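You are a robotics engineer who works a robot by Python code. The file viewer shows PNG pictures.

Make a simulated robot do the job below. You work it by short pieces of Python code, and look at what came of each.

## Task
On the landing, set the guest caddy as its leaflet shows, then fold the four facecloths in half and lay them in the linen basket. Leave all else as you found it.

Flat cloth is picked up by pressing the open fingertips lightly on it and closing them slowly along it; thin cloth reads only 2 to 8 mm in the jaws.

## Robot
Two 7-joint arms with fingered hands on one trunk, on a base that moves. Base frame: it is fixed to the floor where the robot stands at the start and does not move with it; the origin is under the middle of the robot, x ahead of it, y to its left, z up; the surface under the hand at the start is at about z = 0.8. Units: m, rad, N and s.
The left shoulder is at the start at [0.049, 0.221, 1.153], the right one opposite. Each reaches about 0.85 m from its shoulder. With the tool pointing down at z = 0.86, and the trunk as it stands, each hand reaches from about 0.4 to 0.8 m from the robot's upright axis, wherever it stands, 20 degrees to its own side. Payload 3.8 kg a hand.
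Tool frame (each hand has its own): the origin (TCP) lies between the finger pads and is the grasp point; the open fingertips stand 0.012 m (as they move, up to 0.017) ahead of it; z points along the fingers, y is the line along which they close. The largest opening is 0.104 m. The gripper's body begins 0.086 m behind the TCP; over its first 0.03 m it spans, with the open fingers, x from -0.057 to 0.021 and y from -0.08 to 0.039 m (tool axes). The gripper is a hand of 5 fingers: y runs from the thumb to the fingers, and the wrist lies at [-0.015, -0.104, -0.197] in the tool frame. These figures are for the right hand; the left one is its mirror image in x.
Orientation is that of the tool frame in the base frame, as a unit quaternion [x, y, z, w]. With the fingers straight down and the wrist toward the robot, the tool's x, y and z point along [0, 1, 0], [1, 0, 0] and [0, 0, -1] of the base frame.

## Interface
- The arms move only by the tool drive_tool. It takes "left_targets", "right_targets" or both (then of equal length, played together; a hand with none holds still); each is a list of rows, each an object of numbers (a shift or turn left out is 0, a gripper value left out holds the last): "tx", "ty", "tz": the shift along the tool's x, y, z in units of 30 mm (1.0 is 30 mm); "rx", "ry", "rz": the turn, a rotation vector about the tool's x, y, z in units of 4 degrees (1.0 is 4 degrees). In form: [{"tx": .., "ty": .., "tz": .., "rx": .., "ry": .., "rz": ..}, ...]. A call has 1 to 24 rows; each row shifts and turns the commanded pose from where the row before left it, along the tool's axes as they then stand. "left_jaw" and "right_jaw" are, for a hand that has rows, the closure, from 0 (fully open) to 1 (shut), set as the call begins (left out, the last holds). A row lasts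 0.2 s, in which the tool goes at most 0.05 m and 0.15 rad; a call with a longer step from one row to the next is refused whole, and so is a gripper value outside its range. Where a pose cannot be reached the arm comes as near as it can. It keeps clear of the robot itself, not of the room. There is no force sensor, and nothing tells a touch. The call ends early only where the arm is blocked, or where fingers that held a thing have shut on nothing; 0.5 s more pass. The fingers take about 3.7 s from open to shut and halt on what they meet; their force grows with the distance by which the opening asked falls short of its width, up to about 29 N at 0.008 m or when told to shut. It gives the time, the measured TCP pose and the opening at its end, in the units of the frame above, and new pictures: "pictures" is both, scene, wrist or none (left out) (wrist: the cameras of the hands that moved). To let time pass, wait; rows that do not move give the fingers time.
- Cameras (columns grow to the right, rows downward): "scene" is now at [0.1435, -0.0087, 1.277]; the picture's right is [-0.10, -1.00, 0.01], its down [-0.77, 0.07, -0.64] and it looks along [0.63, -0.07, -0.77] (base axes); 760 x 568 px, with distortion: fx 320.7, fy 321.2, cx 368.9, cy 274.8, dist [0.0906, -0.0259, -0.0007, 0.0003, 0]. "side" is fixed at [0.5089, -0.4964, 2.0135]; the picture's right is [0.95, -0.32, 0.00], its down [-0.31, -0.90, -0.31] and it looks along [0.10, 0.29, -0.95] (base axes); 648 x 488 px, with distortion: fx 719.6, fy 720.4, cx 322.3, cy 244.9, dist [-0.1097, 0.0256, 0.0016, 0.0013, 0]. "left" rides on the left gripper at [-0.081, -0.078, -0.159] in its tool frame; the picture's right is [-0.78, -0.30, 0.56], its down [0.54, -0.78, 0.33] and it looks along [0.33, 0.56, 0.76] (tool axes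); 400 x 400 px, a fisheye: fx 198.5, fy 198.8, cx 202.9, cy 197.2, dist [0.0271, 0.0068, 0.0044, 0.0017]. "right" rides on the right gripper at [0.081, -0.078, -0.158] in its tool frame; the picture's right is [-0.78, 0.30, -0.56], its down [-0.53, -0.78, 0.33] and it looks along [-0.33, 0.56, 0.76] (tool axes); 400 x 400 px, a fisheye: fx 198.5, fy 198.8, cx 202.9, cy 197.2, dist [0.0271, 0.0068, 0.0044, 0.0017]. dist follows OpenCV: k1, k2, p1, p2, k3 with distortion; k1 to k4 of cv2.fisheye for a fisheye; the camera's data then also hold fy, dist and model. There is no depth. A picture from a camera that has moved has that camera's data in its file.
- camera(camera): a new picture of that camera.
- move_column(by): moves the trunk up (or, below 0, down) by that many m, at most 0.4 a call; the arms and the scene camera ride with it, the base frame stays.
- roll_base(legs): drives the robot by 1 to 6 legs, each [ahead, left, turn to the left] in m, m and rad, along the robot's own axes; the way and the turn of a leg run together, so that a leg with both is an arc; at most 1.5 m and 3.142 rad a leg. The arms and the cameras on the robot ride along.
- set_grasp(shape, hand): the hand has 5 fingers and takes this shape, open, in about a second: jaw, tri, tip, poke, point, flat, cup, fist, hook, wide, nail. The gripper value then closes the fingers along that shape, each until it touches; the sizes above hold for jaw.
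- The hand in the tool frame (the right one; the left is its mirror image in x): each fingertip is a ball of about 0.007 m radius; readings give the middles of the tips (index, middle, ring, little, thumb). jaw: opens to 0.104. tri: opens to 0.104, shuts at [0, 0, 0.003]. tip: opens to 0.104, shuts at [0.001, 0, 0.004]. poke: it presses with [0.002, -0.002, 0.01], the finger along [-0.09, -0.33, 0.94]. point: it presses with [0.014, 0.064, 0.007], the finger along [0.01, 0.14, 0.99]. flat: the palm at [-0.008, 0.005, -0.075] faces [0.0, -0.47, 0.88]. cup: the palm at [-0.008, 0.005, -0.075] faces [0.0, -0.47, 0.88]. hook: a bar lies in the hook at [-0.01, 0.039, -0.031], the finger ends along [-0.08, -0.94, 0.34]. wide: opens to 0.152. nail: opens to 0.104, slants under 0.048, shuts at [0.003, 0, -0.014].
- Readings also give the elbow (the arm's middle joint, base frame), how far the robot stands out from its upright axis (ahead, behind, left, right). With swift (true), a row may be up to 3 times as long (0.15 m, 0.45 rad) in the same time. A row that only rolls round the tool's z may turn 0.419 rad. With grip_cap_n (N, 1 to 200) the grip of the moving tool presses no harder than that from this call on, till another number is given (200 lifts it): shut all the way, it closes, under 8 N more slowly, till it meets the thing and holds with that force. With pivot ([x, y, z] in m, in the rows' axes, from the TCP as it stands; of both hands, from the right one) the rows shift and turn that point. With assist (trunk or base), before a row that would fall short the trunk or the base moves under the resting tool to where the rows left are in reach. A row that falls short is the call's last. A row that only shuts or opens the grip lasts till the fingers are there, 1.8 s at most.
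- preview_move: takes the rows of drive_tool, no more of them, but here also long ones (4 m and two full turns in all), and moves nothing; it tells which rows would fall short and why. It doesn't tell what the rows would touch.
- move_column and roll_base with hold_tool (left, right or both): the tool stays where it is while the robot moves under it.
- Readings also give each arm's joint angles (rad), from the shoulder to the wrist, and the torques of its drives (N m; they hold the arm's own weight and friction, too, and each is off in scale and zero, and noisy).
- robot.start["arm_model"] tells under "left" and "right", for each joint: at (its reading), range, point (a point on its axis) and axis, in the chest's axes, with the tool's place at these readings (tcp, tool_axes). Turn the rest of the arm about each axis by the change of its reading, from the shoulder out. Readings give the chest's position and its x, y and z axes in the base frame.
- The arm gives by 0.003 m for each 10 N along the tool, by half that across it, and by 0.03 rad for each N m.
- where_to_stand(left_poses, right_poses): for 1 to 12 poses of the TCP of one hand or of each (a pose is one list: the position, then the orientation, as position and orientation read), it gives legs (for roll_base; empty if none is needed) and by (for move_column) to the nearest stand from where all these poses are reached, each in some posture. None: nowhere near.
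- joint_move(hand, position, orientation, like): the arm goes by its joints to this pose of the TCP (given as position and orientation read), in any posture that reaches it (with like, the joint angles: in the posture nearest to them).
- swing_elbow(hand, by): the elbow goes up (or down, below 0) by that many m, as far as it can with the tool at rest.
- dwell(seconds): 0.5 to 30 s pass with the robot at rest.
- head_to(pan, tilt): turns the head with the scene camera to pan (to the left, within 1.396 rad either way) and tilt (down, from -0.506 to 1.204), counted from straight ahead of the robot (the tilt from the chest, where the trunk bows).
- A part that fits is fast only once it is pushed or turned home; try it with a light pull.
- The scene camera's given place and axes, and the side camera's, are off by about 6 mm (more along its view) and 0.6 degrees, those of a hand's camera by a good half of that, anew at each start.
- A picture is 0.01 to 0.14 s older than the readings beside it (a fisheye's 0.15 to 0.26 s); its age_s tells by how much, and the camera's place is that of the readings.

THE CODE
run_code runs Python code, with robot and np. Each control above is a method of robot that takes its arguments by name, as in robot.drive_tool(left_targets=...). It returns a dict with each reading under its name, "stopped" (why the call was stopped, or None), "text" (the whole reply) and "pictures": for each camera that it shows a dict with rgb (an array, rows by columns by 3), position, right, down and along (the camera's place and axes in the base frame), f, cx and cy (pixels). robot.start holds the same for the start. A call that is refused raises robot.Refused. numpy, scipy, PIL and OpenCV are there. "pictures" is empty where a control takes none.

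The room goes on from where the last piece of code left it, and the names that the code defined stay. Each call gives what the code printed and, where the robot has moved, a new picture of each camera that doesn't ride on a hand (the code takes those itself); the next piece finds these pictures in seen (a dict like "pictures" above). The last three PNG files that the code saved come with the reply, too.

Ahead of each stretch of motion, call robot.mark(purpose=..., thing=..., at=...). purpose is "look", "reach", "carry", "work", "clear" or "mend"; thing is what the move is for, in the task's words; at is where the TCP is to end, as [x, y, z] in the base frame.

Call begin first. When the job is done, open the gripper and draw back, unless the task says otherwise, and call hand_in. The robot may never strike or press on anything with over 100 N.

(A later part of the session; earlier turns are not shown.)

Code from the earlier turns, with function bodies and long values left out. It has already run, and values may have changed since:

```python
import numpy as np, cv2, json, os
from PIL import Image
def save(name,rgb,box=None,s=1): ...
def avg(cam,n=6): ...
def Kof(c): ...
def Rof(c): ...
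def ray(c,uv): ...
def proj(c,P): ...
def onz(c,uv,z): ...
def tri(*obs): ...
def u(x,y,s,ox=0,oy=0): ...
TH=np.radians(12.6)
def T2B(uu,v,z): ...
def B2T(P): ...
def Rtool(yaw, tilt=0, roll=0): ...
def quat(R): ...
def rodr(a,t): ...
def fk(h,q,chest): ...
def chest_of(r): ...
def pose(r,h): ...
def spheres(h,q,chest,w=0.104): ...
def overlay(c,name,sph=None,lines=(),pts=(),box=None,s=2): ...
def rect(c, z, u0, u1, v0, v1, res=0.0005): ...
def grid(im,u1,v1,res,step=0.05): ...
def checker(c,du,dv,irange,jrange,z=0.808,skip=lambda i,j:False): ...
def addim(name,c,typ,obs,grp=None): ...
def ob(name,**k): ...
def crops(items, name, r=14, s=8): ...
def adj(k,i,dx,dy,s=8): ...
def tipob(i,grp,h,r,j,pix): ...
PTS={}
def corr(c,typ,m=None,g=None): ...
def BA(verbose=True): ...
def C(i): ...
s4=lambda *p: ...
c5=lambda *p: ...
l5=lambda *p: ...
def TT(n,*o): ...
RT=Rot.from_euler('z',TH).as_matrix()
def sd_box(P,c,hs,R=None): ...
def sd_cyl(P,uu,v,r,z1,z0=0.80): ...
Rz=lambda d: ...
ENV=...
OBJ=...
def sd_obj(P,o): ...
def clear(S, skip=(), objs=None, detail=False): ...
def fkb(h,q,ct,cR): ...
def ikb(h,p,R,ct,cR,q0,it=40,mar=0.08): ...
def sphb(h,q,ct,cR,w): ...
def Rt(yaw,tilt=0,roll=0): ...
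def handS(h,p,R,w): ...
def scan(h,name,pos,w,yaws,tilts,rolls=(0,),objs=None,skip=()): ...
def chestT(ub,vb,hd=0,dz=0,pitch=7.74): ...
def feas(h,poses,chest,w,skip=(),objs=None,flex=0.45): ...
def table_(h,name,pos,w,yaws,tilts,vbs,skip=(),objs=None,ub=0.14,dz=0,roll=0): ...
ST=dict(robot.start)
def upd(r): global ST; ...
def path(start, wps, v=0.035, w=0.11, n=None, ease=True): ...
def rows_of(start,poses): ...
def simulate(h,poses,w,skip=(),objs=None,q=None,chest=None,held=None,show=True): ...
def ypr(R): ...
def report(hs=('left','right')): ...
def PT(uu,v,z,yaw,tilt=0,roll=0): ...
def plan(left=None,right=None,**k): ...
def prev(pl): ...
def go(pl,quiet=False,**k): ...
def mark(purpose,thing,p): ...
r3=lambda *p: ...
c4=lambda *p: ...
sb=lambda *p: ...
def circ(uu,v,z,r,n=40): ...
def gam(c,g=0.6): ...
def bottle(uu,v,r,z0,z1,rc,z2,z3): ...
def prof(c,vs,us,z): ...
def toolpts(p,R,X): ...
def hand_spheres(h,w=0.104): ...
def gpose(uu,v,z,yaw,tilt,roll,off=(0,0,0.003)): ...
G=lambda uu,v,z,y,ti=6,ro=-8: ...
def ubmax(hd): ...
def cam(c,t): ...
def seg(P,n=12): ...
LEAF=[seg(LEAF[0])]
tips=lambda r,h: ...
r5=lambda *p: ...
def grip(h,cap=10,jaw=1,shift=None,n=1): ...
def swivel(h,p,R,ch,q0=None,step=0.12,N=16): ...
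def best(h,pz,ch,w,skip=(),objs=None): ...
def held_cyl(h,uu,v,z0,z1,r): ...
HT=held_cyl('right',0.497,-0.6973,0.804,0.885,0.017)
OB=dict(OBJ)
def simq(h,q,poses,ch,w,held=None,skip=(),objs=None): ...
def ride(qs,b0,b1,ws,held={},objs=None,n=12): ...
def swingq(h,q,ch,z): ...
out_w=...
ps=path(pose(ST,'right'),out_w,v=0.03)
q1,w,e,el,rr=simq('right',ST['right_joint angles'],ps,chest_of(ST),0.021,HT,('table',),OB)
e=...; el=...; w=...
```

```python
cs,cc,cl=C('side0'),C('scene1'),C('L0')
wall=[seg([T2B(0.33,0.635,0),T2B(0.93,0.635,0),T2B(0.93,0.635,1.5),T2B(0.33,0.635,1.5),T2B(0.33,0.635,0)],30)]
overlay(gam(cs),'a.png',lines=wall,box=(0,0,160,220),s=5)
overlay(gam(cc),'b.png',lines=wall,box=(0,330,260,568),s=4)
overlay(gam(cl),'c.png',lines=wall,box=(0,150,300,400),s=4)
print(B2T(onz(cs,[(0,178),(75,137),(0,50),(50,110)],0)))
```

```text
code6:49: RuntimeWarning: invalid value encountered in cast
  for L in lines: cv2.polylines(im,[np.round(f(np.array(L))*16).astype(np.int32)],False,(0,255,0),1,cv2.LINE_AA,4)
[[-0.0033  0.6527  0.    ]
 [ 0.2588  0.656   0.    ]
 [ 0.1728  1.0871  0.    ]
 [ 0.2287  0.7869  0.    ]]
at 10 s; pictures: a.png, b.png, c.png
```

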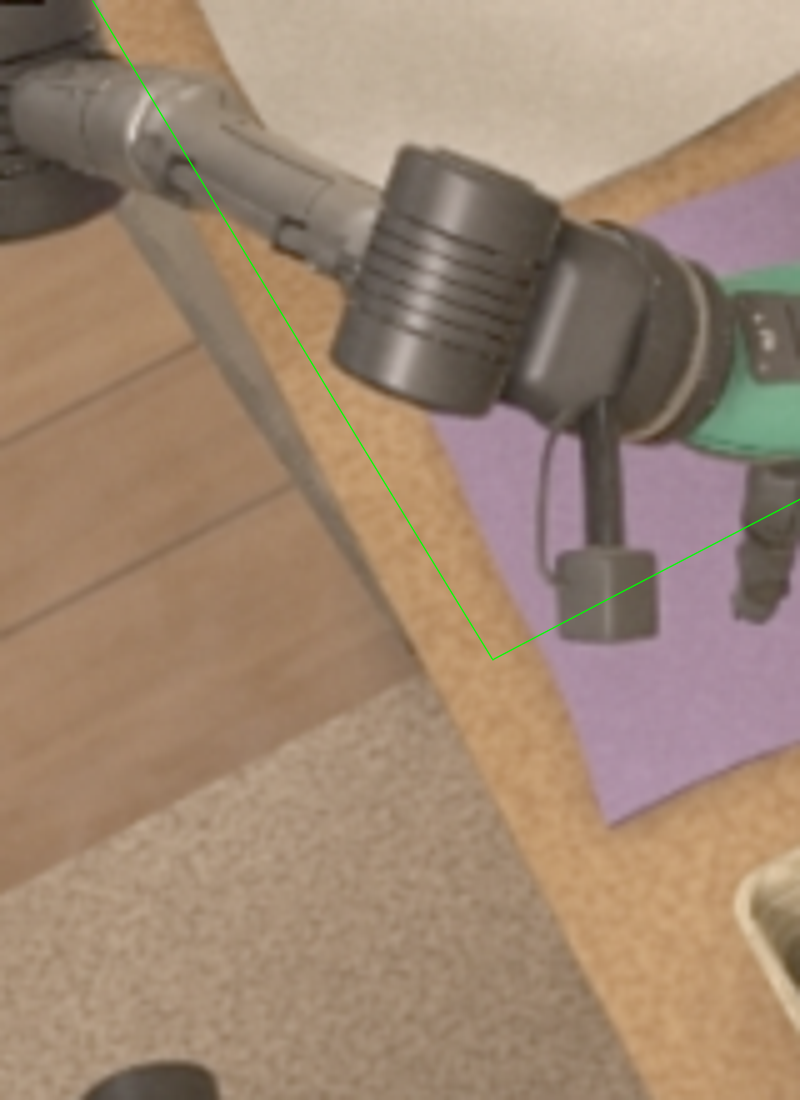

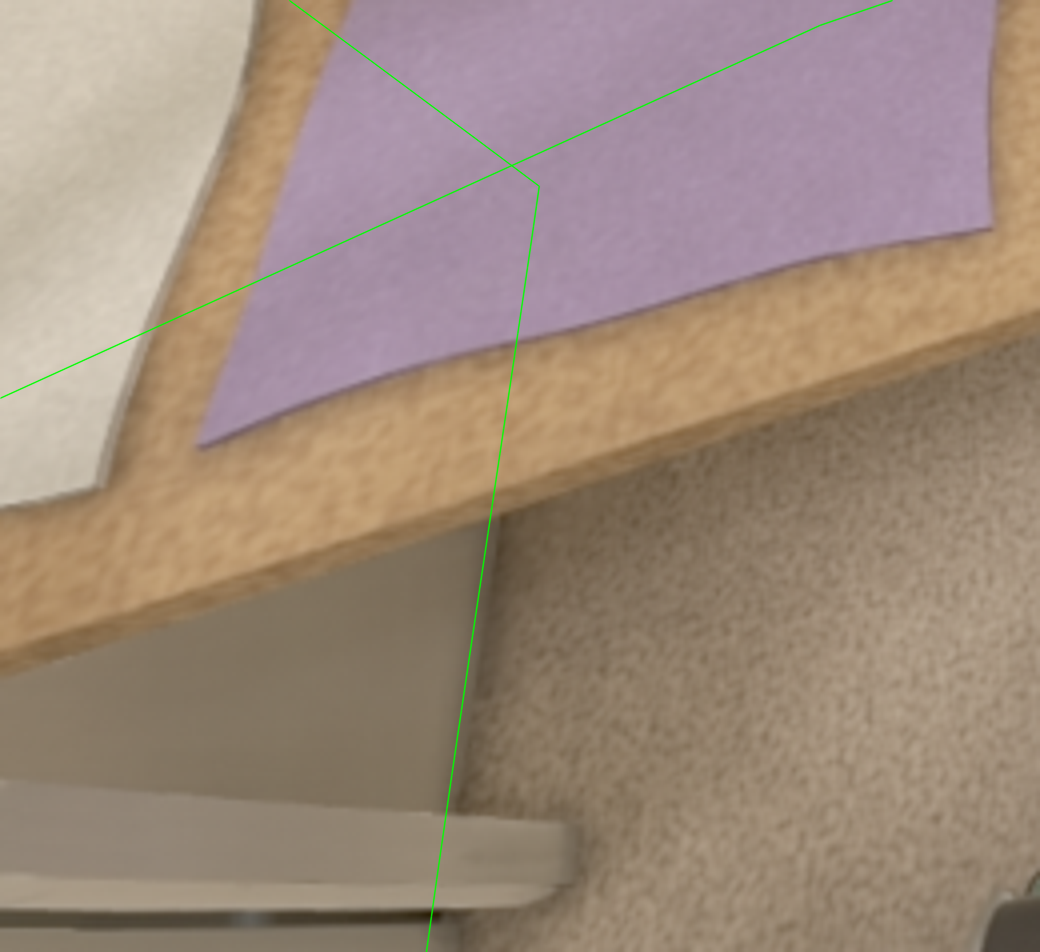

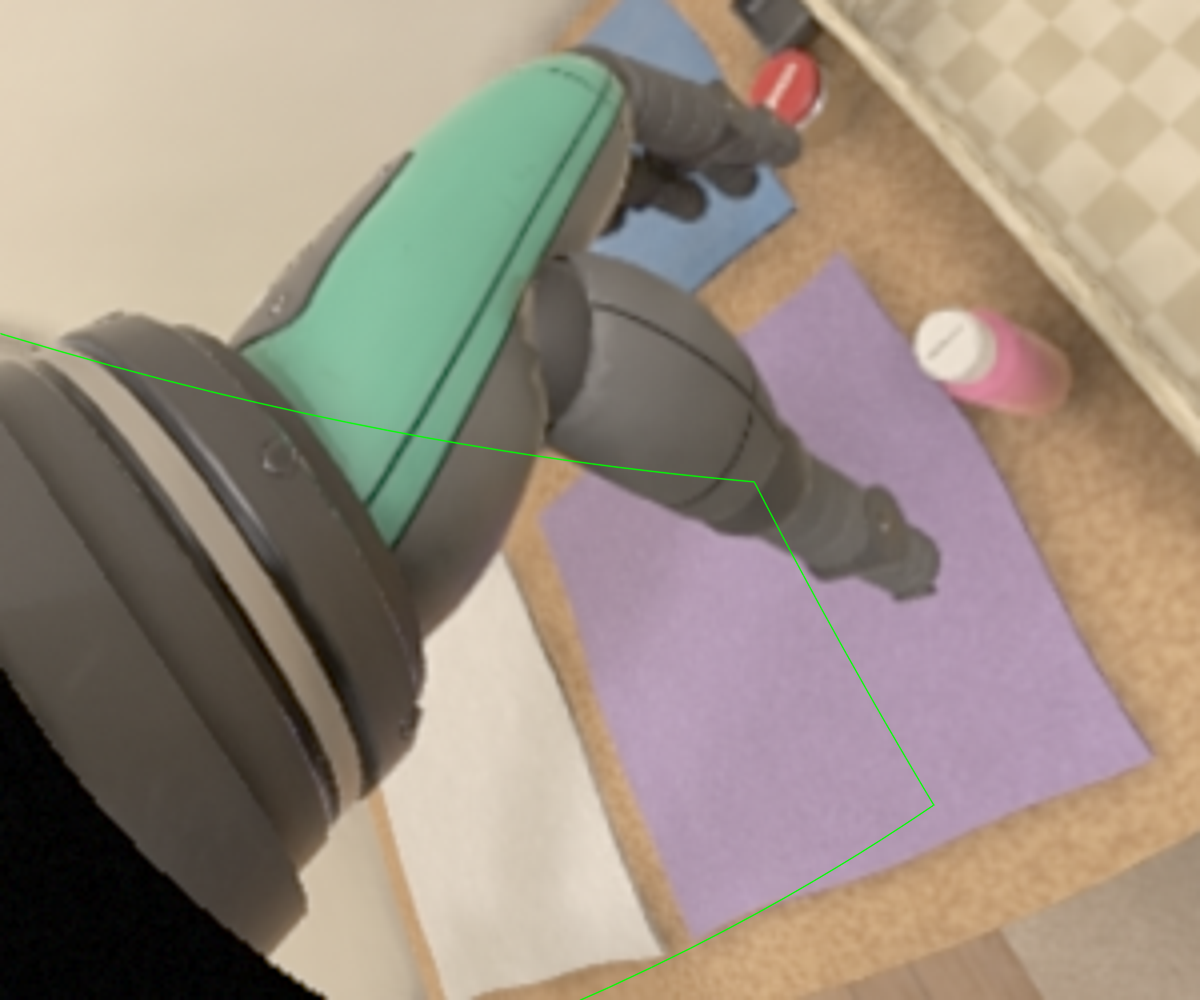

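```python
ENV['wallL']=lambda P:sd_box(P,(0.62,0.93,1.0),(0.37,0.31,1.0))
out_w=[G(0.4955,-0.697,0.904,-4),G(0.466,-0.695,0.932,-4),G(0.425,-0.689,0.968,-6),G(0.40,-0.665,1.012,-8),G(0.425,-0.55,1.07,-8),G(0.445,-0.36,1.09,-3),G(0.455,-0.20,1.06,2)]
ps=path(pose(ST,'right'),out_w,v=0.03)
q=ST['right_joint angles']
for i in range(0,len(ps),3):
    q,w,e,el,rr=simq('right',q,ps[i:i+3],chest_of(ST),0.021,HT,('table',),OB); print(i,q.round(2),w,'%.4f'%e,el)
q1=q
for ze in (1.2,1.26,1.32):
  q1s=swingq('right',q1,chest_of(ST),ze); print(ze,q1s.round(2))
  for b in [(0.145,0.0,0),(0.145,0.05,0),(0.145,0.08,0),(0.135,0.05,5)]:
    ch=chestT(*b); s0=fk('right',q1s,ch)[:2]
    y=-10
    ps2=path(s0,[G(0.76,-0.11,1.01,y),G(0.85,-0.135,0.96,y),G(0.862,-0.1386,0.93,y),G(0.862,-0.1386,0.903,y)],v=0.02)
    q2,w,e,el,rr=simq('right',q1s,ps2,ch,0.021,None,('ring_teal','wallB'),OB); print('  ',b,ride(dict(right=q1s,left=ST['left_joint angles']),(0,0,-12.6),b,dict(right=0.021,left=0.104),dict(right=HT),OB),q2.round(2),w,'%.4f'%e,el,'%.2f'%rr)
```

```text
0 [ 0.89  1.08 -0.34  1.1   1.24 -1.07 -0.5 ] (0.0073, 'leaflet', 24, 1) 0.0000 [ 0.06 -0.5   1.07]
3 [ 0.57  1.4  -0.16  1.45  1.41 -1.06 -0.24] (0.0158, 'wallR', 17, 0) 0.0000 [-0.02 -0.52  1.12]
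6 [ 0.69  1.4  -0.19  1.65  1.31 -1.21 -0.02] (0.0367, 'leaflet', 58, 0) 0.0000 [-0.01 -0.52  1.12]
9 [ 0.88  1.27 -0.27  1.84  1.16 -1.39  0.19] (0.0385, 'leaflet', 58, 2) 0.0000 [ 0.02 -0.51  1.1 ]
12 [ 1.02  1.13 -0.38  2.    1.06 -1.55  0.35] (0.0361, 'leaflet', 58, 2) 0.0000 [ 0.06 -0.51  1.09]
15 [ 1.14  0.95 -0.51  2.1   0.97 -1.7   0.5 ] (0.0319, 'leaflet', 58, 2) 0.0000 [ 0.11 -0.49  1.08]
18 [ 1.22  0.76 -0.66  2.15  0.86 -1.79  0.64] (0.0206, 'leaflet', 58, 2) 0.0000 [ 0.16 -0.45  1.07]
21 [ 1.24  0.62 -0.78  2.16  0.77 -1.82  0.73] (0.0159, 'leaflet', 58, 0) 0.0000 [ 0.19 -0.43  1.06]
1.2 [ 1.93  0.86 -1.49  2.16  1.12 -1.42  1.02]
   (0.145, 0.0, 0) {'right': (0.0267, 'leaflet', 58), 'left': (0.0501, 'bL', 0)} [ 1.66  0.37 -1.68  1.09  0.86 -1.11  1.07] (0.0064, 'leaflet', 52, 17) 0.0000 [ 0.48 -0.3   1.14] 0.56
   (0.145, 0.05, 0) {'right': (0.0267, 'leaflet', 58), 'left': (0.0501, 'bL', 0)} [ 1.65  0.49 -1.67  1.15  0.87 -1.08  1.01] (0.0074, 'leaflet', 52, 17) 0.0000 [ 0.47 -0.28  1.14] 0.55
   (0.145, 0.08, 0) {'right': (0.0267, 'leaflet', 58), 'left': (0.0501, 'bL', 0)} [ 1.65  0.55 -1.66  1.17  0.88 -1.05  0.97] (0.009, 'leaflet', 52, 18) 0.0000 [ 0.46 -0.27  1.13] 0.55
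   (0.135, 0.05, 5) {'right': (0.0267, 'leaflet', 58), 'left': (0.0501, 'bL', 0)} [ 1.65  0.62 -1.67  1.21  0.86 -1.09  1.04] (0.0077, 'leaflet', 52, 19) 0.0000 [ 0.47 -0.29  1.14] 0.54
1.26 [ 2.28  0.84 -1.86  2.16  1.23 -1.22  1.1 ]
   (0.145, 0.0, 0) {'right': (0.0267, 'leaflet', 58), 'left': (0.0501, 'bL', 0)} [ 1.83  0.32 -2.01  1.09  1.09 -0.99  1.17] (0.0432, 'leaflet', 52, 17) 0.0000 [ 0.48 -0.29  1.18] 0.56
   (0.145, 0.05, 0) {'right': (0.0267, 'leaflet', 58), 'left': (0.0501, 'bL', 0)} [ 1.84  0.44 -2.01  1.15  1.08 -0.94  1.12] (0.045, 'leaflet', 52, 17) 0.0000 [ 0.47 -0.27  1.18] 0.55
   (0.145, 0.08, 0) {'right': (0.0267, 'leaflet', 58), 'left': (0.0501, 'bL', 0)} [ 1.85  0.51 -2.02  1.17  1.08 -0.91  1.08] (0.0458, 'leaflet', 52, 18) 0.0000 [ 0.46 -0.26  1.18] 0.55
   (0.135, 0.05, 5) {'right': (0.0267, 'leaflet', 58), 'left': (0.0501, 'bL', 0)} [ 1.86  0.57 -2.03  1.21  1.06 -0.95  1.15] (0.047, 'leaflet', 52, 19) 0.0000 [ 0.47 -0.28  1.18] 0.54
1.32 [ 2.56  0.75 -2.15  2.16  1.34 -1.03  1.16]
   (0.145, 0.0, 0) {'right': (0.0267, 'leaflet', 58), 'left': (0.0501, 'bL', 0)} [ 1.96  0.24 -2.26  1.09  1.28 -0.87  1.23] (0.0556, 'cup', 20, 17) 0.0000 [ 0.48 -0.27  1.21] 0.56
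   (0.145, 0.05, 0) {'right': (0.0267, 'leaflet', 58), 'left': (0.0501, 'bL', 0)} [ 1.98  0.36 -2.28  1.15  1.26 -0.82  1.19] (0.0556, 'cup', 20, 17) 0.0000 [ 0.47 -0.25  1.21] 0.55
   (0.145, 0.08, 0) {'right': (0.0267, 'leaflet', 58), 'left': (0.0501, 'bL', 0)} [ 1.99  0.42 -2.29  1.17  1.26 -0.79  1.15] (0.0556, 'cup', 20, 18) 0.0000 [ 0.47 -0.24  1.21] 0.55
   (0.135, 0.05, 5) {'right': (0.0267, 'leaflet', 58), 'left': (0.0501, 'bL', 0)} [ 2.01  0.48 -2.32  1.21  1.23 -0.83  1.22] (0.0556, 'cup', 20, 19) 0.0000 [ 0.48 -0.26  1.22] 0.54
at 10 s; pictures: none, as the robot has not moved
```

```python
mark('carry','teal bottle',G(0.862,-0.1386,0.903,-10)[0])
pl=plan(right=[G(0.4955,-0.6975,0.904,-4),G(0.466,-0.6955,0.932,-4),G(0.425,-0.689,0.968,-6),G(0.402,-0.665,1.012,-8),G(0.412,-0.61,1.045,-8)],v=0.018)
simulate('right',pl['right'],0.021,skip=('table',),objs=OB,held=HT)
r=go(pl); print(ST['right_fingertips'])
R5=avg('right',6); scene5=avg('scene',5); side5=avg('side',4); st5=dict(ST)
def inhand(h,X0,r0):  # points known at pose r0, carried to now
    p0,R0_=r0; p,R=pose(ST,h); return [(np.asarray(x)-p0)@R0_@R.T+p for x in X0]
gT=(T2B(0.4967,-0.6969,0.8912),Rt(-4,6.1,-8.4))
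L=inhand('right',bottle(0.497,-0.6973,0.017,0.804,0.875,0.0105,0.883,0.896),gT)
overlay(gam(cam(R5,'right')),'a.png',lines=L,box=(110,160,250,300),s=7)
c=cam(scene5,'scene'); m=proj(c,L[1][0]); overlay(gam(c),'b.png',lines=L,box=(int(m[0])-60,int(m[1])-50,int(m[0])+60,int(m[1])+70),s=7)
```

```text
right n 15 worst [((0.0081, 'leaflet', 25), 0, 5.701493437870275e-16), ((0.0082, 'leaflet', 24), 2, 5.678662999187434e-16), ((0.0093, 'wallR', 15), 1, 4.594065917938922e-16)] maxerr 0.0000 
   q [ 0.66  1.41 -0.18  1.64  1.32 -1.18 -0.02] elbow [-0.013 -0.518  1.123] reach 0.466
right uvz [ 0.4121 -0.6104  1.0483] yaw,tilt,roll [-8.   6.  -7.6] w 0.0122 q [0.674, 1.41, -0.194, 1.637, 1.326, -1.176, -0.03] elbow [-0.013 -0.518  1.123]
stopped None t 13.2 base [-0.0018, -0.0001, 0.0] chest [0.0091, -0.0002, 1.1582] [0.991, 0.0, -0.1342]
[[0.009, 0.012, 0.0042], [-0.0093, 0.01, 0.0037], [-0.0256, -0.0047, -0.0652], [-0.0373, -0.0056, -0.0706], [0.0002, -0.0171, 0.003]]
at 13 s; pictures: scene, side, a.png, b.png
```

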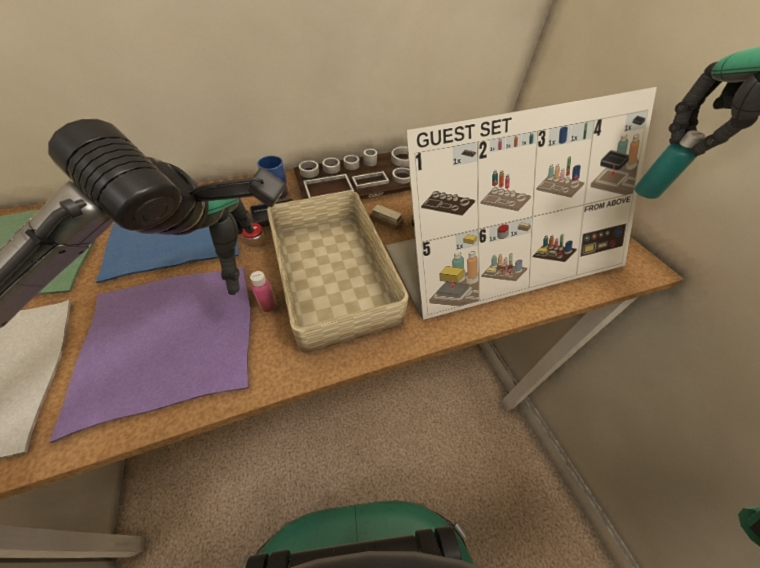

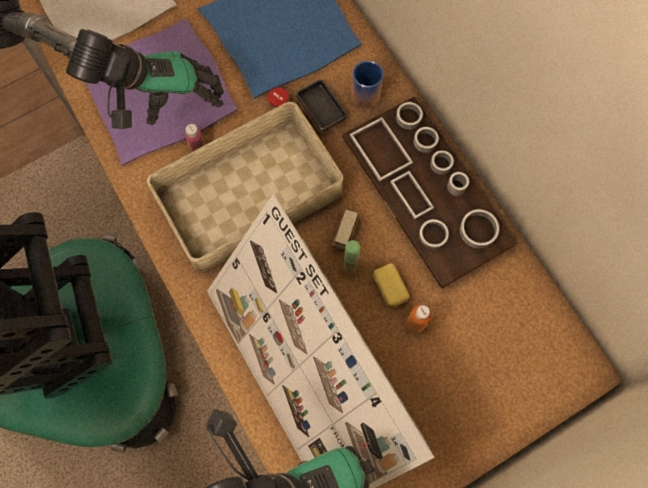

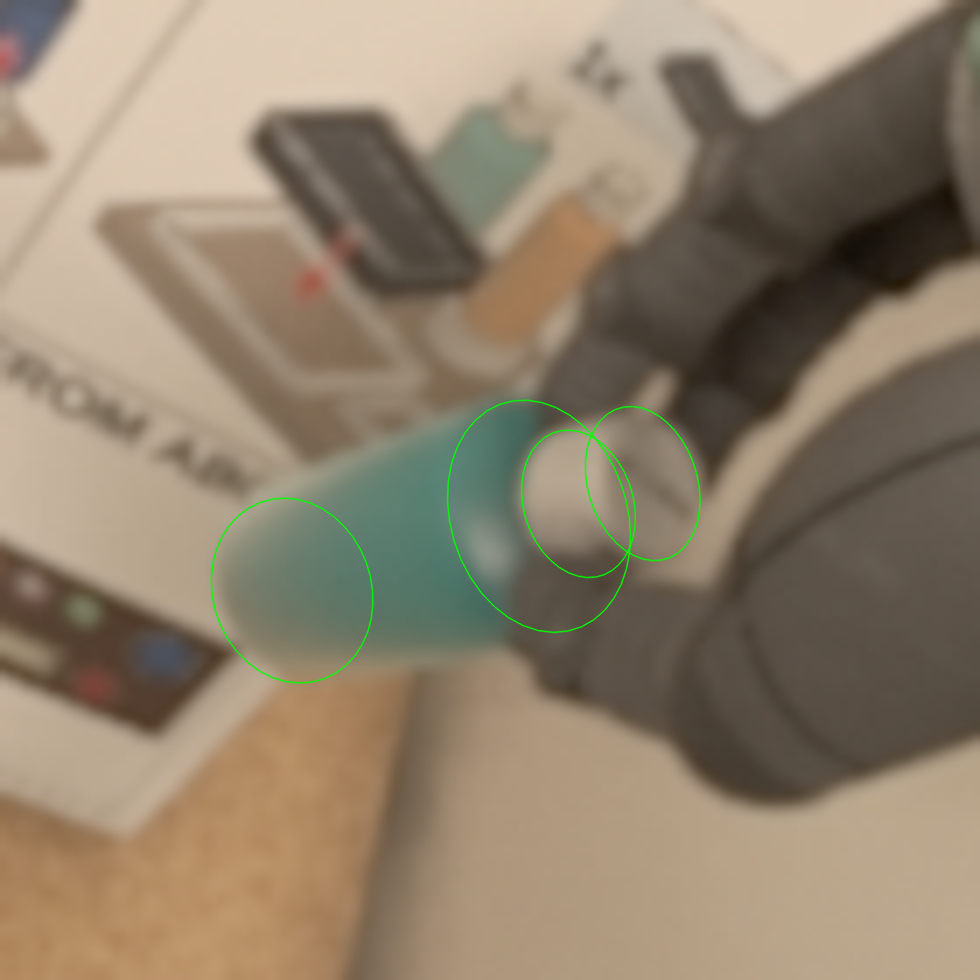

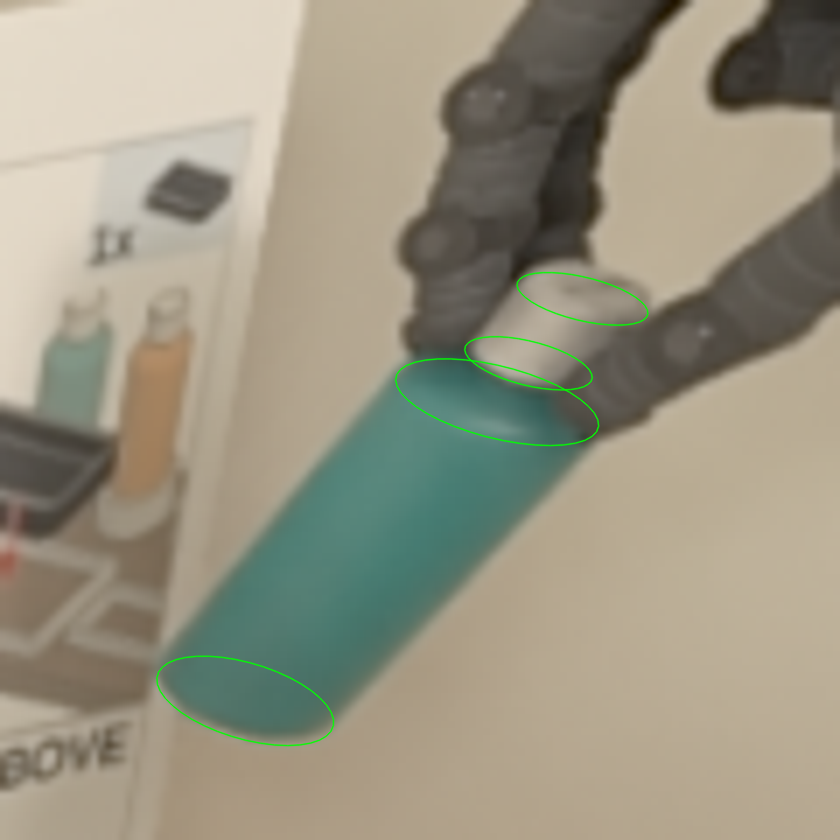

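```python
pl=plan(right=[G(0.43,-0.50,1.08,-7),G(0.443,-0.36,1.095,-3),G(0.448,-0.20,1.075,2)],v=0.04)
simulate('right',pl['right'],0.021,objs=OB,held=HT); prev(pl)
r=go(pl)
if not r['stopped'] and ST['right_joint angles'][1]<1.2:
    r=upd(robot.swing_elbow(hand='right',by=round(1.29-ST['right_elbow'][2],3))); report()
print(ST['right_fingertips'], ST['stands out'])
```

```text
right n 13 worst [((0.0276, 'leaflet', 58), 10, 1.6260554006447437e-16), ((0.0312, 'leaflet', 58), 9, 2.588039386631471e-16), ((0.0314, 'leaflet', 58), 11, 2.377733305396563e-16)] maxerr 0.0000 
   q [ 1.28  0.62 -0.77  2.17  0.8  -1.86  0.74] elbow [ 0.196 -0.427  1.069] reach 0.344
every row is in reach
right uvz [ 0.4489 -0.1997  1.0765] yaw,tilt,roll [ 2.1  6.  -8.3] w 0.0122 q [1.326, 0.653, -0.822, 2.166, 0.834, -1.822, 0.768] elbow [ 0.194 -0.434  1.081]
stopped None t 16.3 base [-0.0018, -0.0001, 0.0] chest [0.0093, 0.0, 1.1578] [0.9909, 0.0, -0.1347]
left uvz [0.499  0.0261 0.9311] yaw,tilt,roll [-12.8  -0.3  -0.5] w 0.1036 q [0.806, 0.702, -0.679, 2.196, 0.559, -1.7, 0.89] elbow [0.294 0.34  0.982]
right uvz [ 0.4489 -0.2002  1.0761] yaw,tilt,roll [ 1.9  6.  -8.3] w 0.0122 q [2.447, 0.812, -1.983, 2.168, 1.323, -1.162, 1.115] elbow [ 0.124 -0.452  1.292]
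stopped None t 18.4 base [-0.0018, -0.0001, 0.0] chest [0.0096, -0.0001, 1.1574] [0.9907, 0.0, -0.1357]
[[0.0086, 0.0122, 0.0045], [-0.0093, 0.01, 0.0037], [-0.0256, -0.0047, -0.0652], [-0.0373, -0.0056, -0.0706], [0.0002, -0.0171, 0.003]] [0.56, 0.32, 0.47, 0.48]
at 18 s; pictures: scene, side
```

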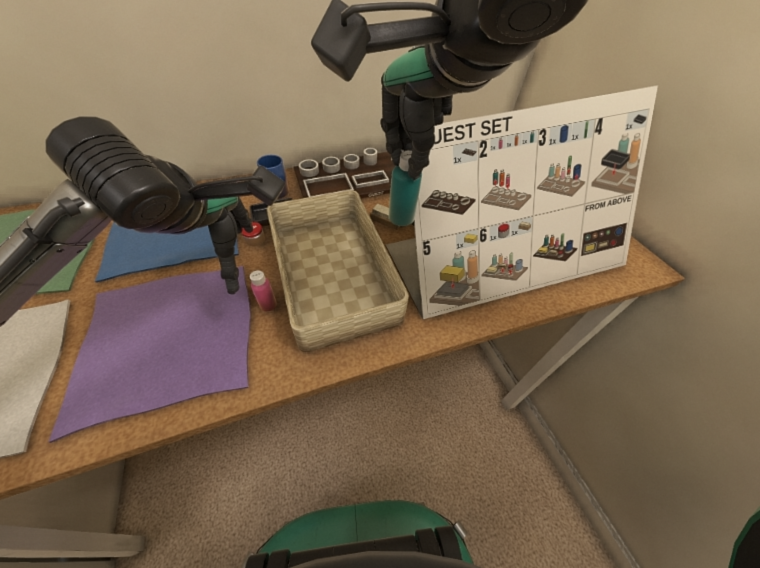

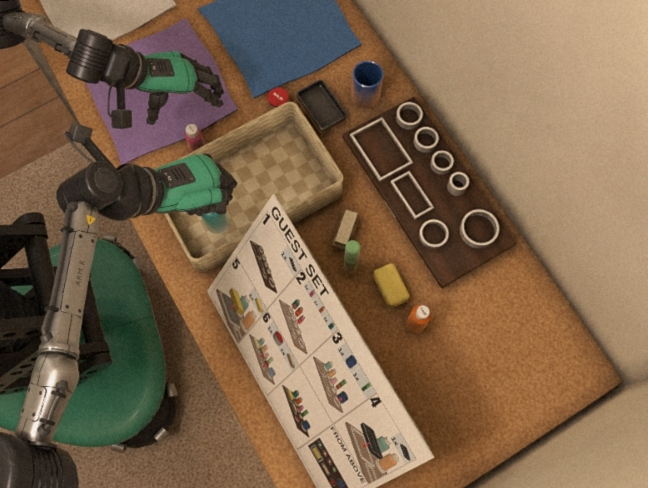

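```python
def leg_to(ub,vb,hd):
    x,y,h0=ST['robot x, y, heading']; D=Rz(-np.degrees(h0))[:2,:2]@(T2B(ub,vb,0)[:2]-np.array([x,y])); th=TH+np.radians(hd)-h0
    V=np.eye(2) if abs(th)<1e-6 else np.array([[np.sin(th),-(1-np.cos(th))],[1-np.cos(th),np.sin(th)]])/th
    return [round(float(a),4) for a in (*np.linalg.solve(V,D),th)]
def baseT():
    x,y,h0=ST['robot x, y, heading']; b=B2T(np.array([x,y,0])); return (b[0],b[1],np.degrees(h0-TH))
print(ride(dict(right=ST['right_joint angles'],left=ST['left_joint angles']),baseT(),(0.135,0,0),dict(right=0.021,left=0.104),dict(right=HT),OB))
lg=leg_to(0.135,0.0,0); print(lg)
r=upd(robot.roll_base(legs=[lg])); report(); print(baseT())
scene6=avg('scene',5); side6=avg('side',4); R6=avg('right',4); L6=avg('left',4); st6=dict(ST)
def model_lines():
    L=[circ(*B2T(PTS['r%d'%(i+1)]),r) for i,r in enumerate((0.022,0.02,0.0185,0.0155,0.0315,0.023))]
    return L+LEAF
overlay(gam(cam(scene6,'scene')),'a.png',lines=model_lines(),pts=[PTS[k] for k in PTS if k!='ck'])
```

```text
{'right': (0.0343, 'leaflet', 58), 'left': (0.0517, 'bL', 0)}
[0.1363, 0.0147, 0.2199]
left uvz [0.6194 0.1302 0.9306] yaw,tilt,roll [-0.5 -0.5 -0.5] w 0.1036 q [0.805, 0.702, -0.681, 2.196, 0.559, -1.7, 0.89] elbow [0.352 0.394 0.982]
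right uvz [ 0.6185 -0.1011  1.0755] yaw,tilt,roll [14.1  6.  -8.3] w 0.0125 q [2.445, 0.812, -1.981, 2.168, 1.321, -1.164, 1.115] elbow [ 0.354 -0.416  1.292]
stopped None t 20.6 base [0.1324, 0.0273, 0.214] chest [0.144, 0.0313, 1.1572] [0.9682, 0.2097, -0.1363]
(np.float64(0.13516668977081575), np.float64(-0.0022396375599744237), np.float64(-0.3387031842003834))
at 21 s; pictures: scene, side, a.png
```

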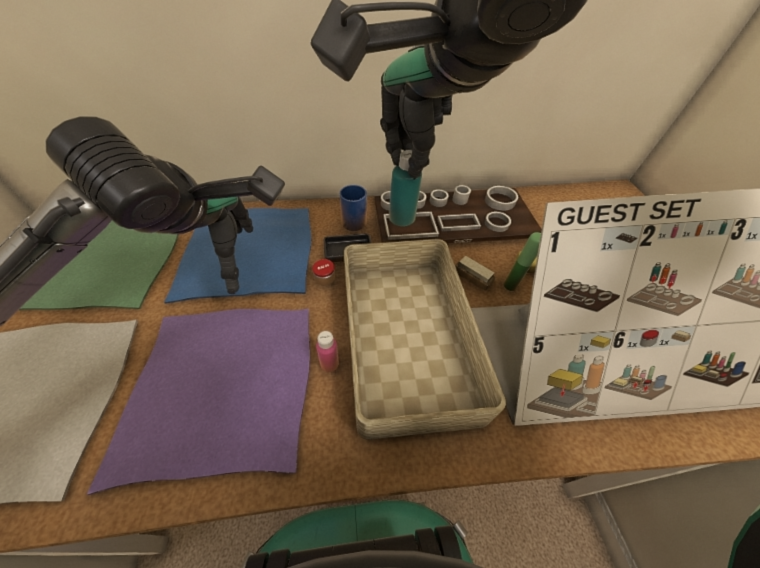

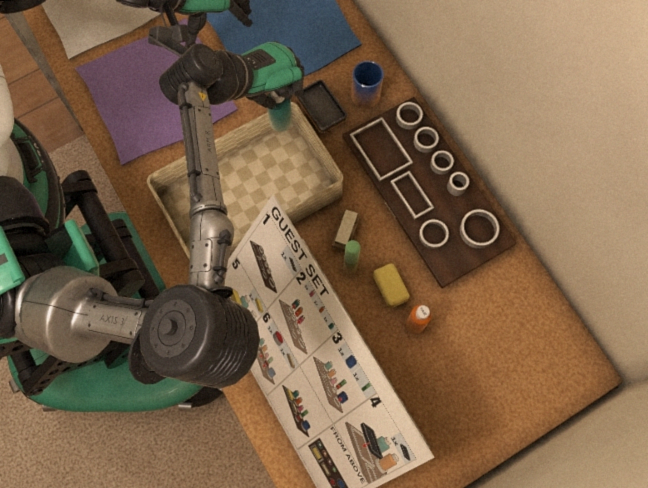

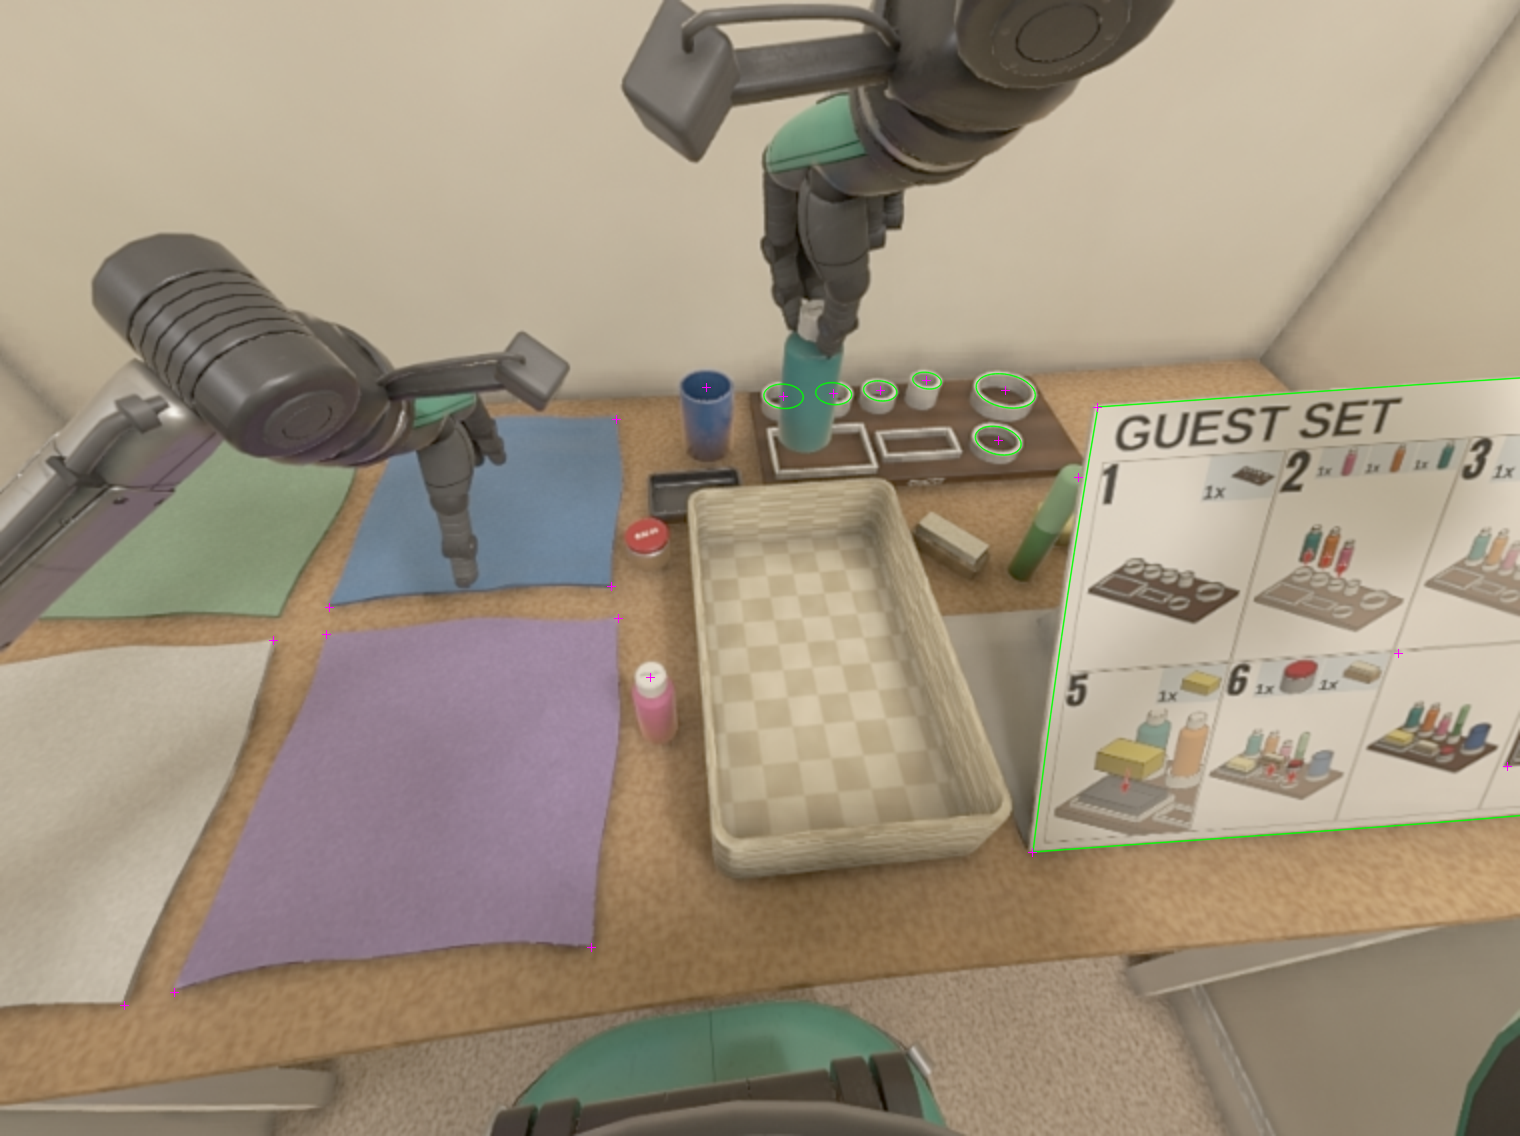

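```python
def place_pose(g,b0,target,dyaw):
    # g: tool pose at the grasp, b0: the thing's foot then (base frame); target (u,v,z) of the foot; dyaw: turn about the upright
    Z=Rz(dyaw); return T2B(*target)+Z@(g[0]-b0),Z@g[1]
bT=T2B(0.497,-0.6973,0.804)
r1=B2T(PTS['r1']); print(r1)
PP=lambda uu,v,z,y: place_pose(gT,bT,(uu,v,z),y+4)
pl=plan(right=[PP(0.76,-0.115,0.94,0),PP(0.85,-0.136,0.885,-8),PP(r1[0],r1[1],0.862,-8),PP(r1[0],r1[1],0.846,-8)],v=0.03)
simulate('right',pl['right'],0.021,objs=OB,skip=('wallB',)); simulate('right',pl['right'],0.021,objs=OB); prev(pl)
```

```text
[ 0.8619 -0.1385  0.8374]
right n 12 worst [((0.0684, 'leaflet', 52), 11, 1.6824681806684678e-16), ((0.0733, 'leaflet', 52), 10, 4.239001324424392e-16), ((0.0877, 'leaflet', 52), 9, 1.975070464616405e-16)] maxerr 0.0000 
   q [ 1.92  0.27 -2.1   1.05  1.24 -0.93  1.09] elbow [ 0.469 -0.279  1.199] reach 0.567
right n 12 worst [((0.0164, 'wallB', 2), 10, 4.239001324424392e-16), ((0.0164, 'wallB', 2), 11, 1.6824681806684678e-16), ((0.0221, 'wallB', 2), 9, 1.975070464616405e-16)] maxerr 0.0000 
   q [ 1.92  0.27 -2.1   1.05  1.24 -0.93  1.09] elbow [ 0.469 -0.279  1.199] reach 0.567
every row is in reach
at 21 s; pictures: scene, side
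```

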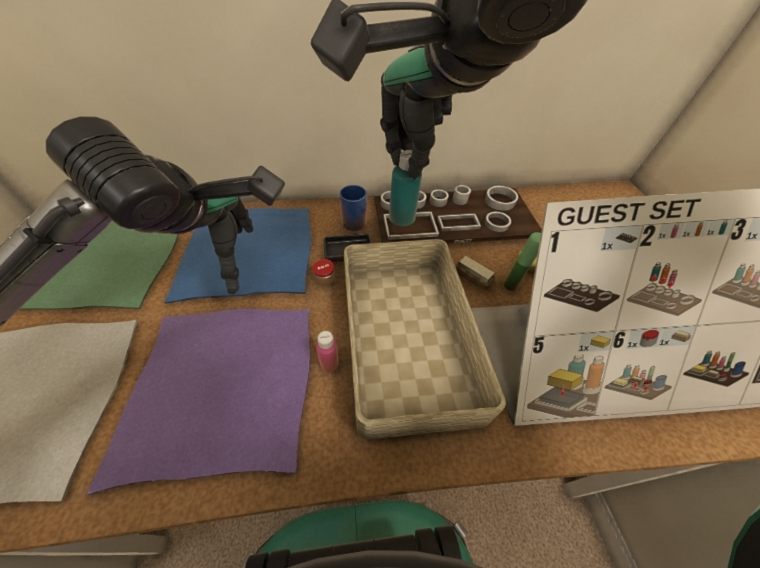

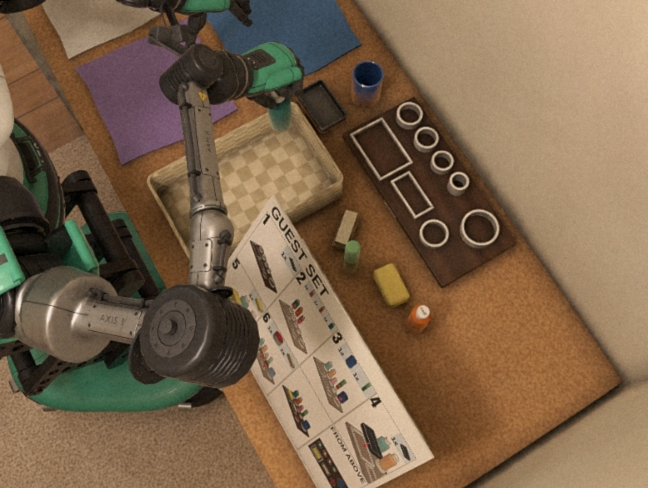

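```python
r=go(pl)
def look(h,n=5): return dict(hand=cam(avg(h,n),h),scene=cam(avg('scene',n),'scene'),side=cam(avg('side',n),'side'))
def zoom(V,centre,lines,name='a.png',half=0.05,px=520,g=0.7,plain=True,pts=()):
    top=[];bot=[]
    for k,c in V.items():
        m=proj(c,centre); hw=int(round(half*c['f']/np.linalg.norm(centre-c['position']))); x,y=int(round(m[0])),int(round(m[1]))
        box=(x-hw,y-hw,x+hw,y+hw); s=px/(2*hw)
        top.append(cv2.resize(overlay(gam(c,g),None,lines=lines,pts=pts,box=box,s=s),(px,px))); bot.append(cv2.resize(overlay(gam(c,g),None,box=box,s=s),(px,px)))
    Image.fromarray(np.vstack([np.hstack(top)]+([np.hstack(bot)] if plain else []))).save(name)
V=look('right')
BT=bottle(0.497,-0.6973,0.017,0.804,0.875,0.0105,0.883,0.896)
zoom(V,T2B(r1[0],r1[1],0.85),inhand('right',BT[:2],gT)+[circ(*r1,0.024),circ(*r1,0.020),circ(*B2T(PTS['r2']),0.022)])
print(B2T(inhand('right',[bT],gT)[0]))
```

```text
right uvz [ 0.8611 -0.1383  0.9351] yaw,tilt,roll [-8.1  6.1 -8.4] w 0.0125 q [1.915, 0.279, -2.08, 1.045, 1.22, -0.946, 1.082] elbow [ 0.468 -0.28   1.197]
stopped None t 24.2 base [0.1322, 0.0272, 0.214] chest [0.1428, 0.031, 1.1571] [0.9683, 0.2095, -0.1357]
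[ 0.8613 -0.1388  0.8479]
at 24 s; pictures: scene, side, a.png
```

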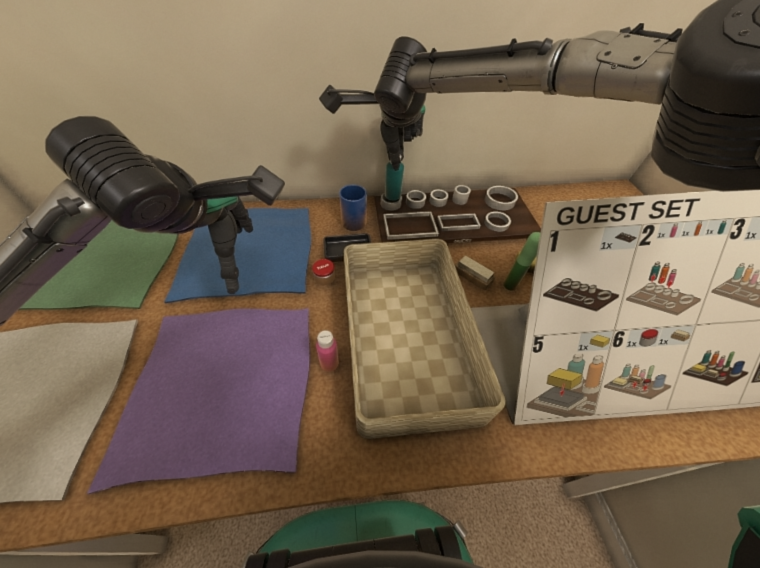

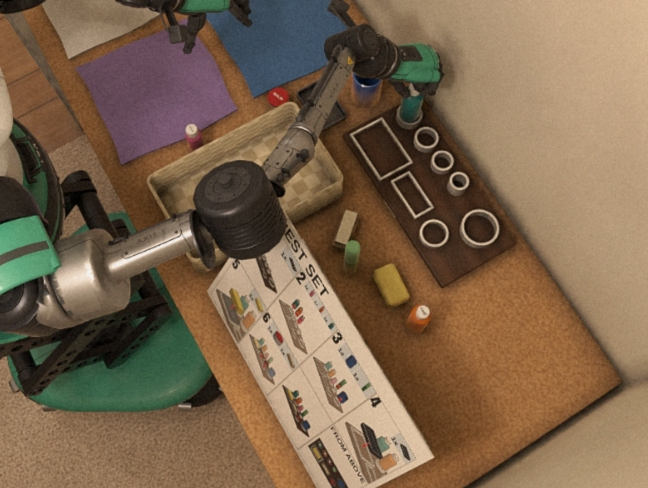

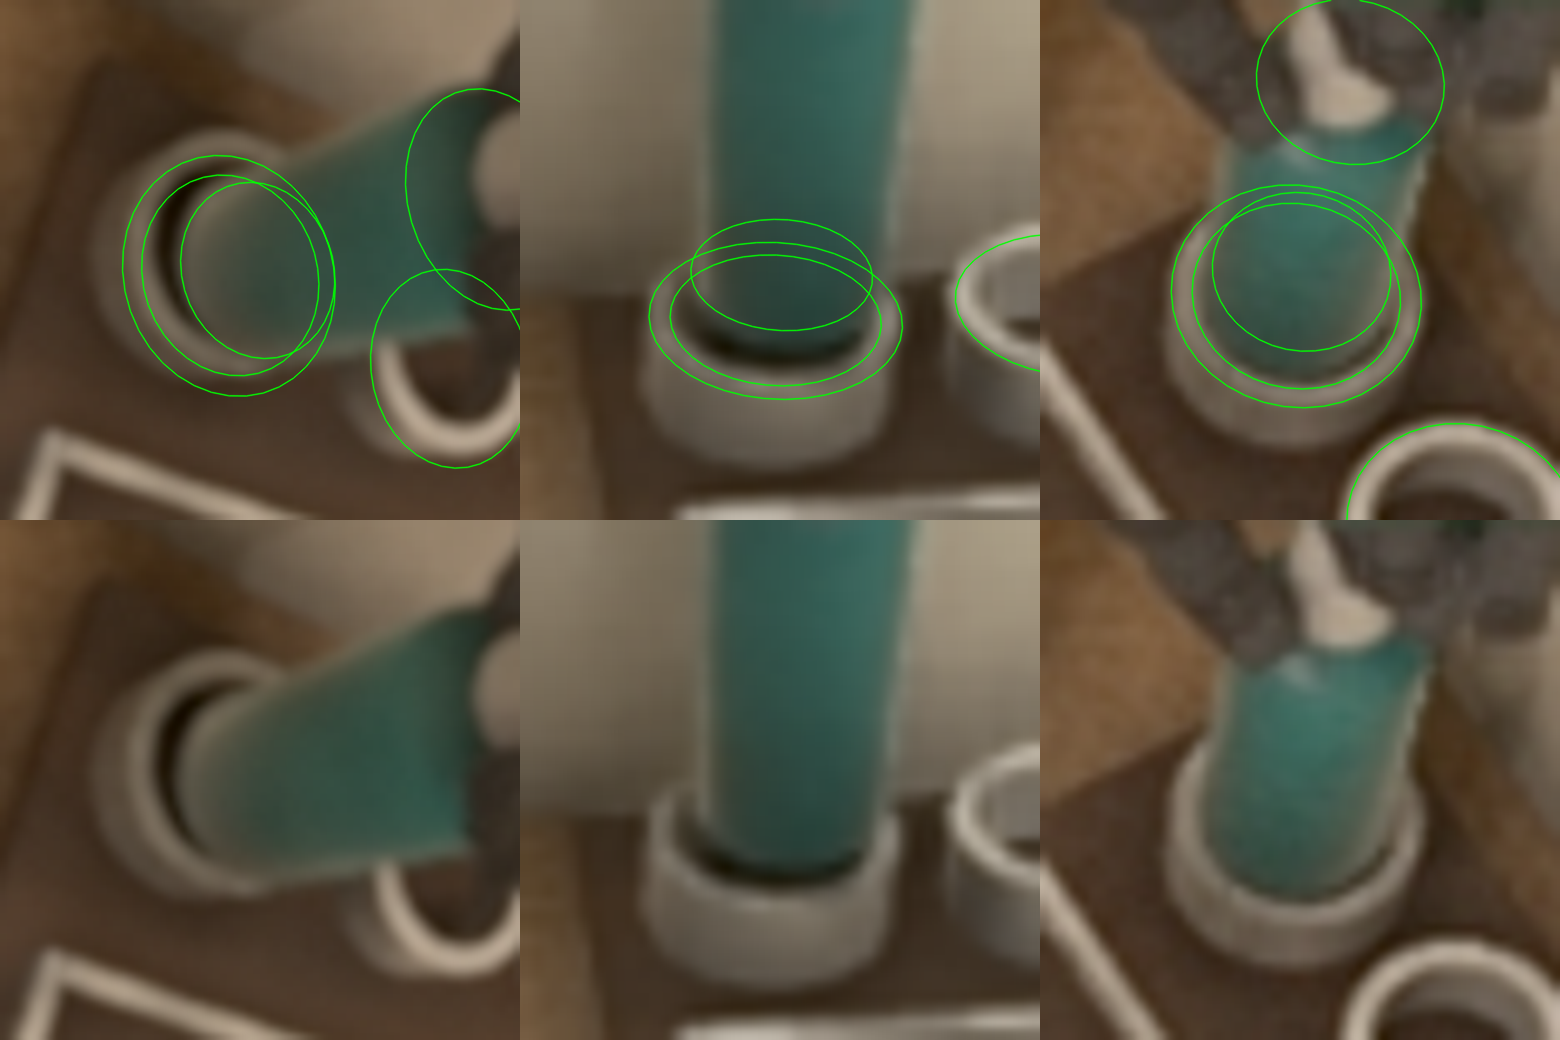

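```python
def solve_off(V,centre,d,half=0.05,px=520):
    A=[];b=[]
    for k,o in d.items():
        c=V[k]; hw=int(round(half*c['f']/np.linalg.norm(centre-c['position']))); s=px/(2*hw)
        J=np.array([(proj(c,centre+RT@e*1e-3)-proj(c,centre))*s for e in np.eye(3)]).T
        for i in range(2):
            if o[i] is not None: A.append(J[i]); b.append(o[i])
    x=np.linalg.lstsq(np.array(A),np.array(b,float),rcond=None)[0]; print('offset mm (u,v,z)',x.round(1),'res px',(np.array(A)@x-b).round(1)); return x/1000
cen=T2B(r1[0],r1[1],0.85)
o=solve_off(V,cen,dict(hand=(-11,25),scene=(10,26),side=(-5,20)))
# redraw with each camera registered on the ring and the bottle moved by the offset
def shifted(c,dx,dy,centre,half=0.05,px=520):
    hw=int(round(half*c['f']/np.linalg.norm(centre-c['position']))); s=px/(2*hw); d=dict(c); d['cx']=c['cx']+dx/s; d['cy']=c['cy']+dy/s; return d
V2=dict(hand=shifted(V['hand'],8,-20,cen),scene=shifted(V['scene'],-4,-12,cen),side=V['side'])
zoom(V2,cen,[x+RT@o for x in inhand('right',BT[:2],gT)]+[circ(*r1,0.024),circ(*r1,0.020),circ(*B2T(PTS['r2']),0.022)],plain=False,g=0.55)
```

```text
offset mm (u,v,z) [-2.8 -1.6 -4. ] res px [ 3.9 -5.4 -0.9  0.6 -5.1  3.2]
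at 24 s; pictures: a.png
```

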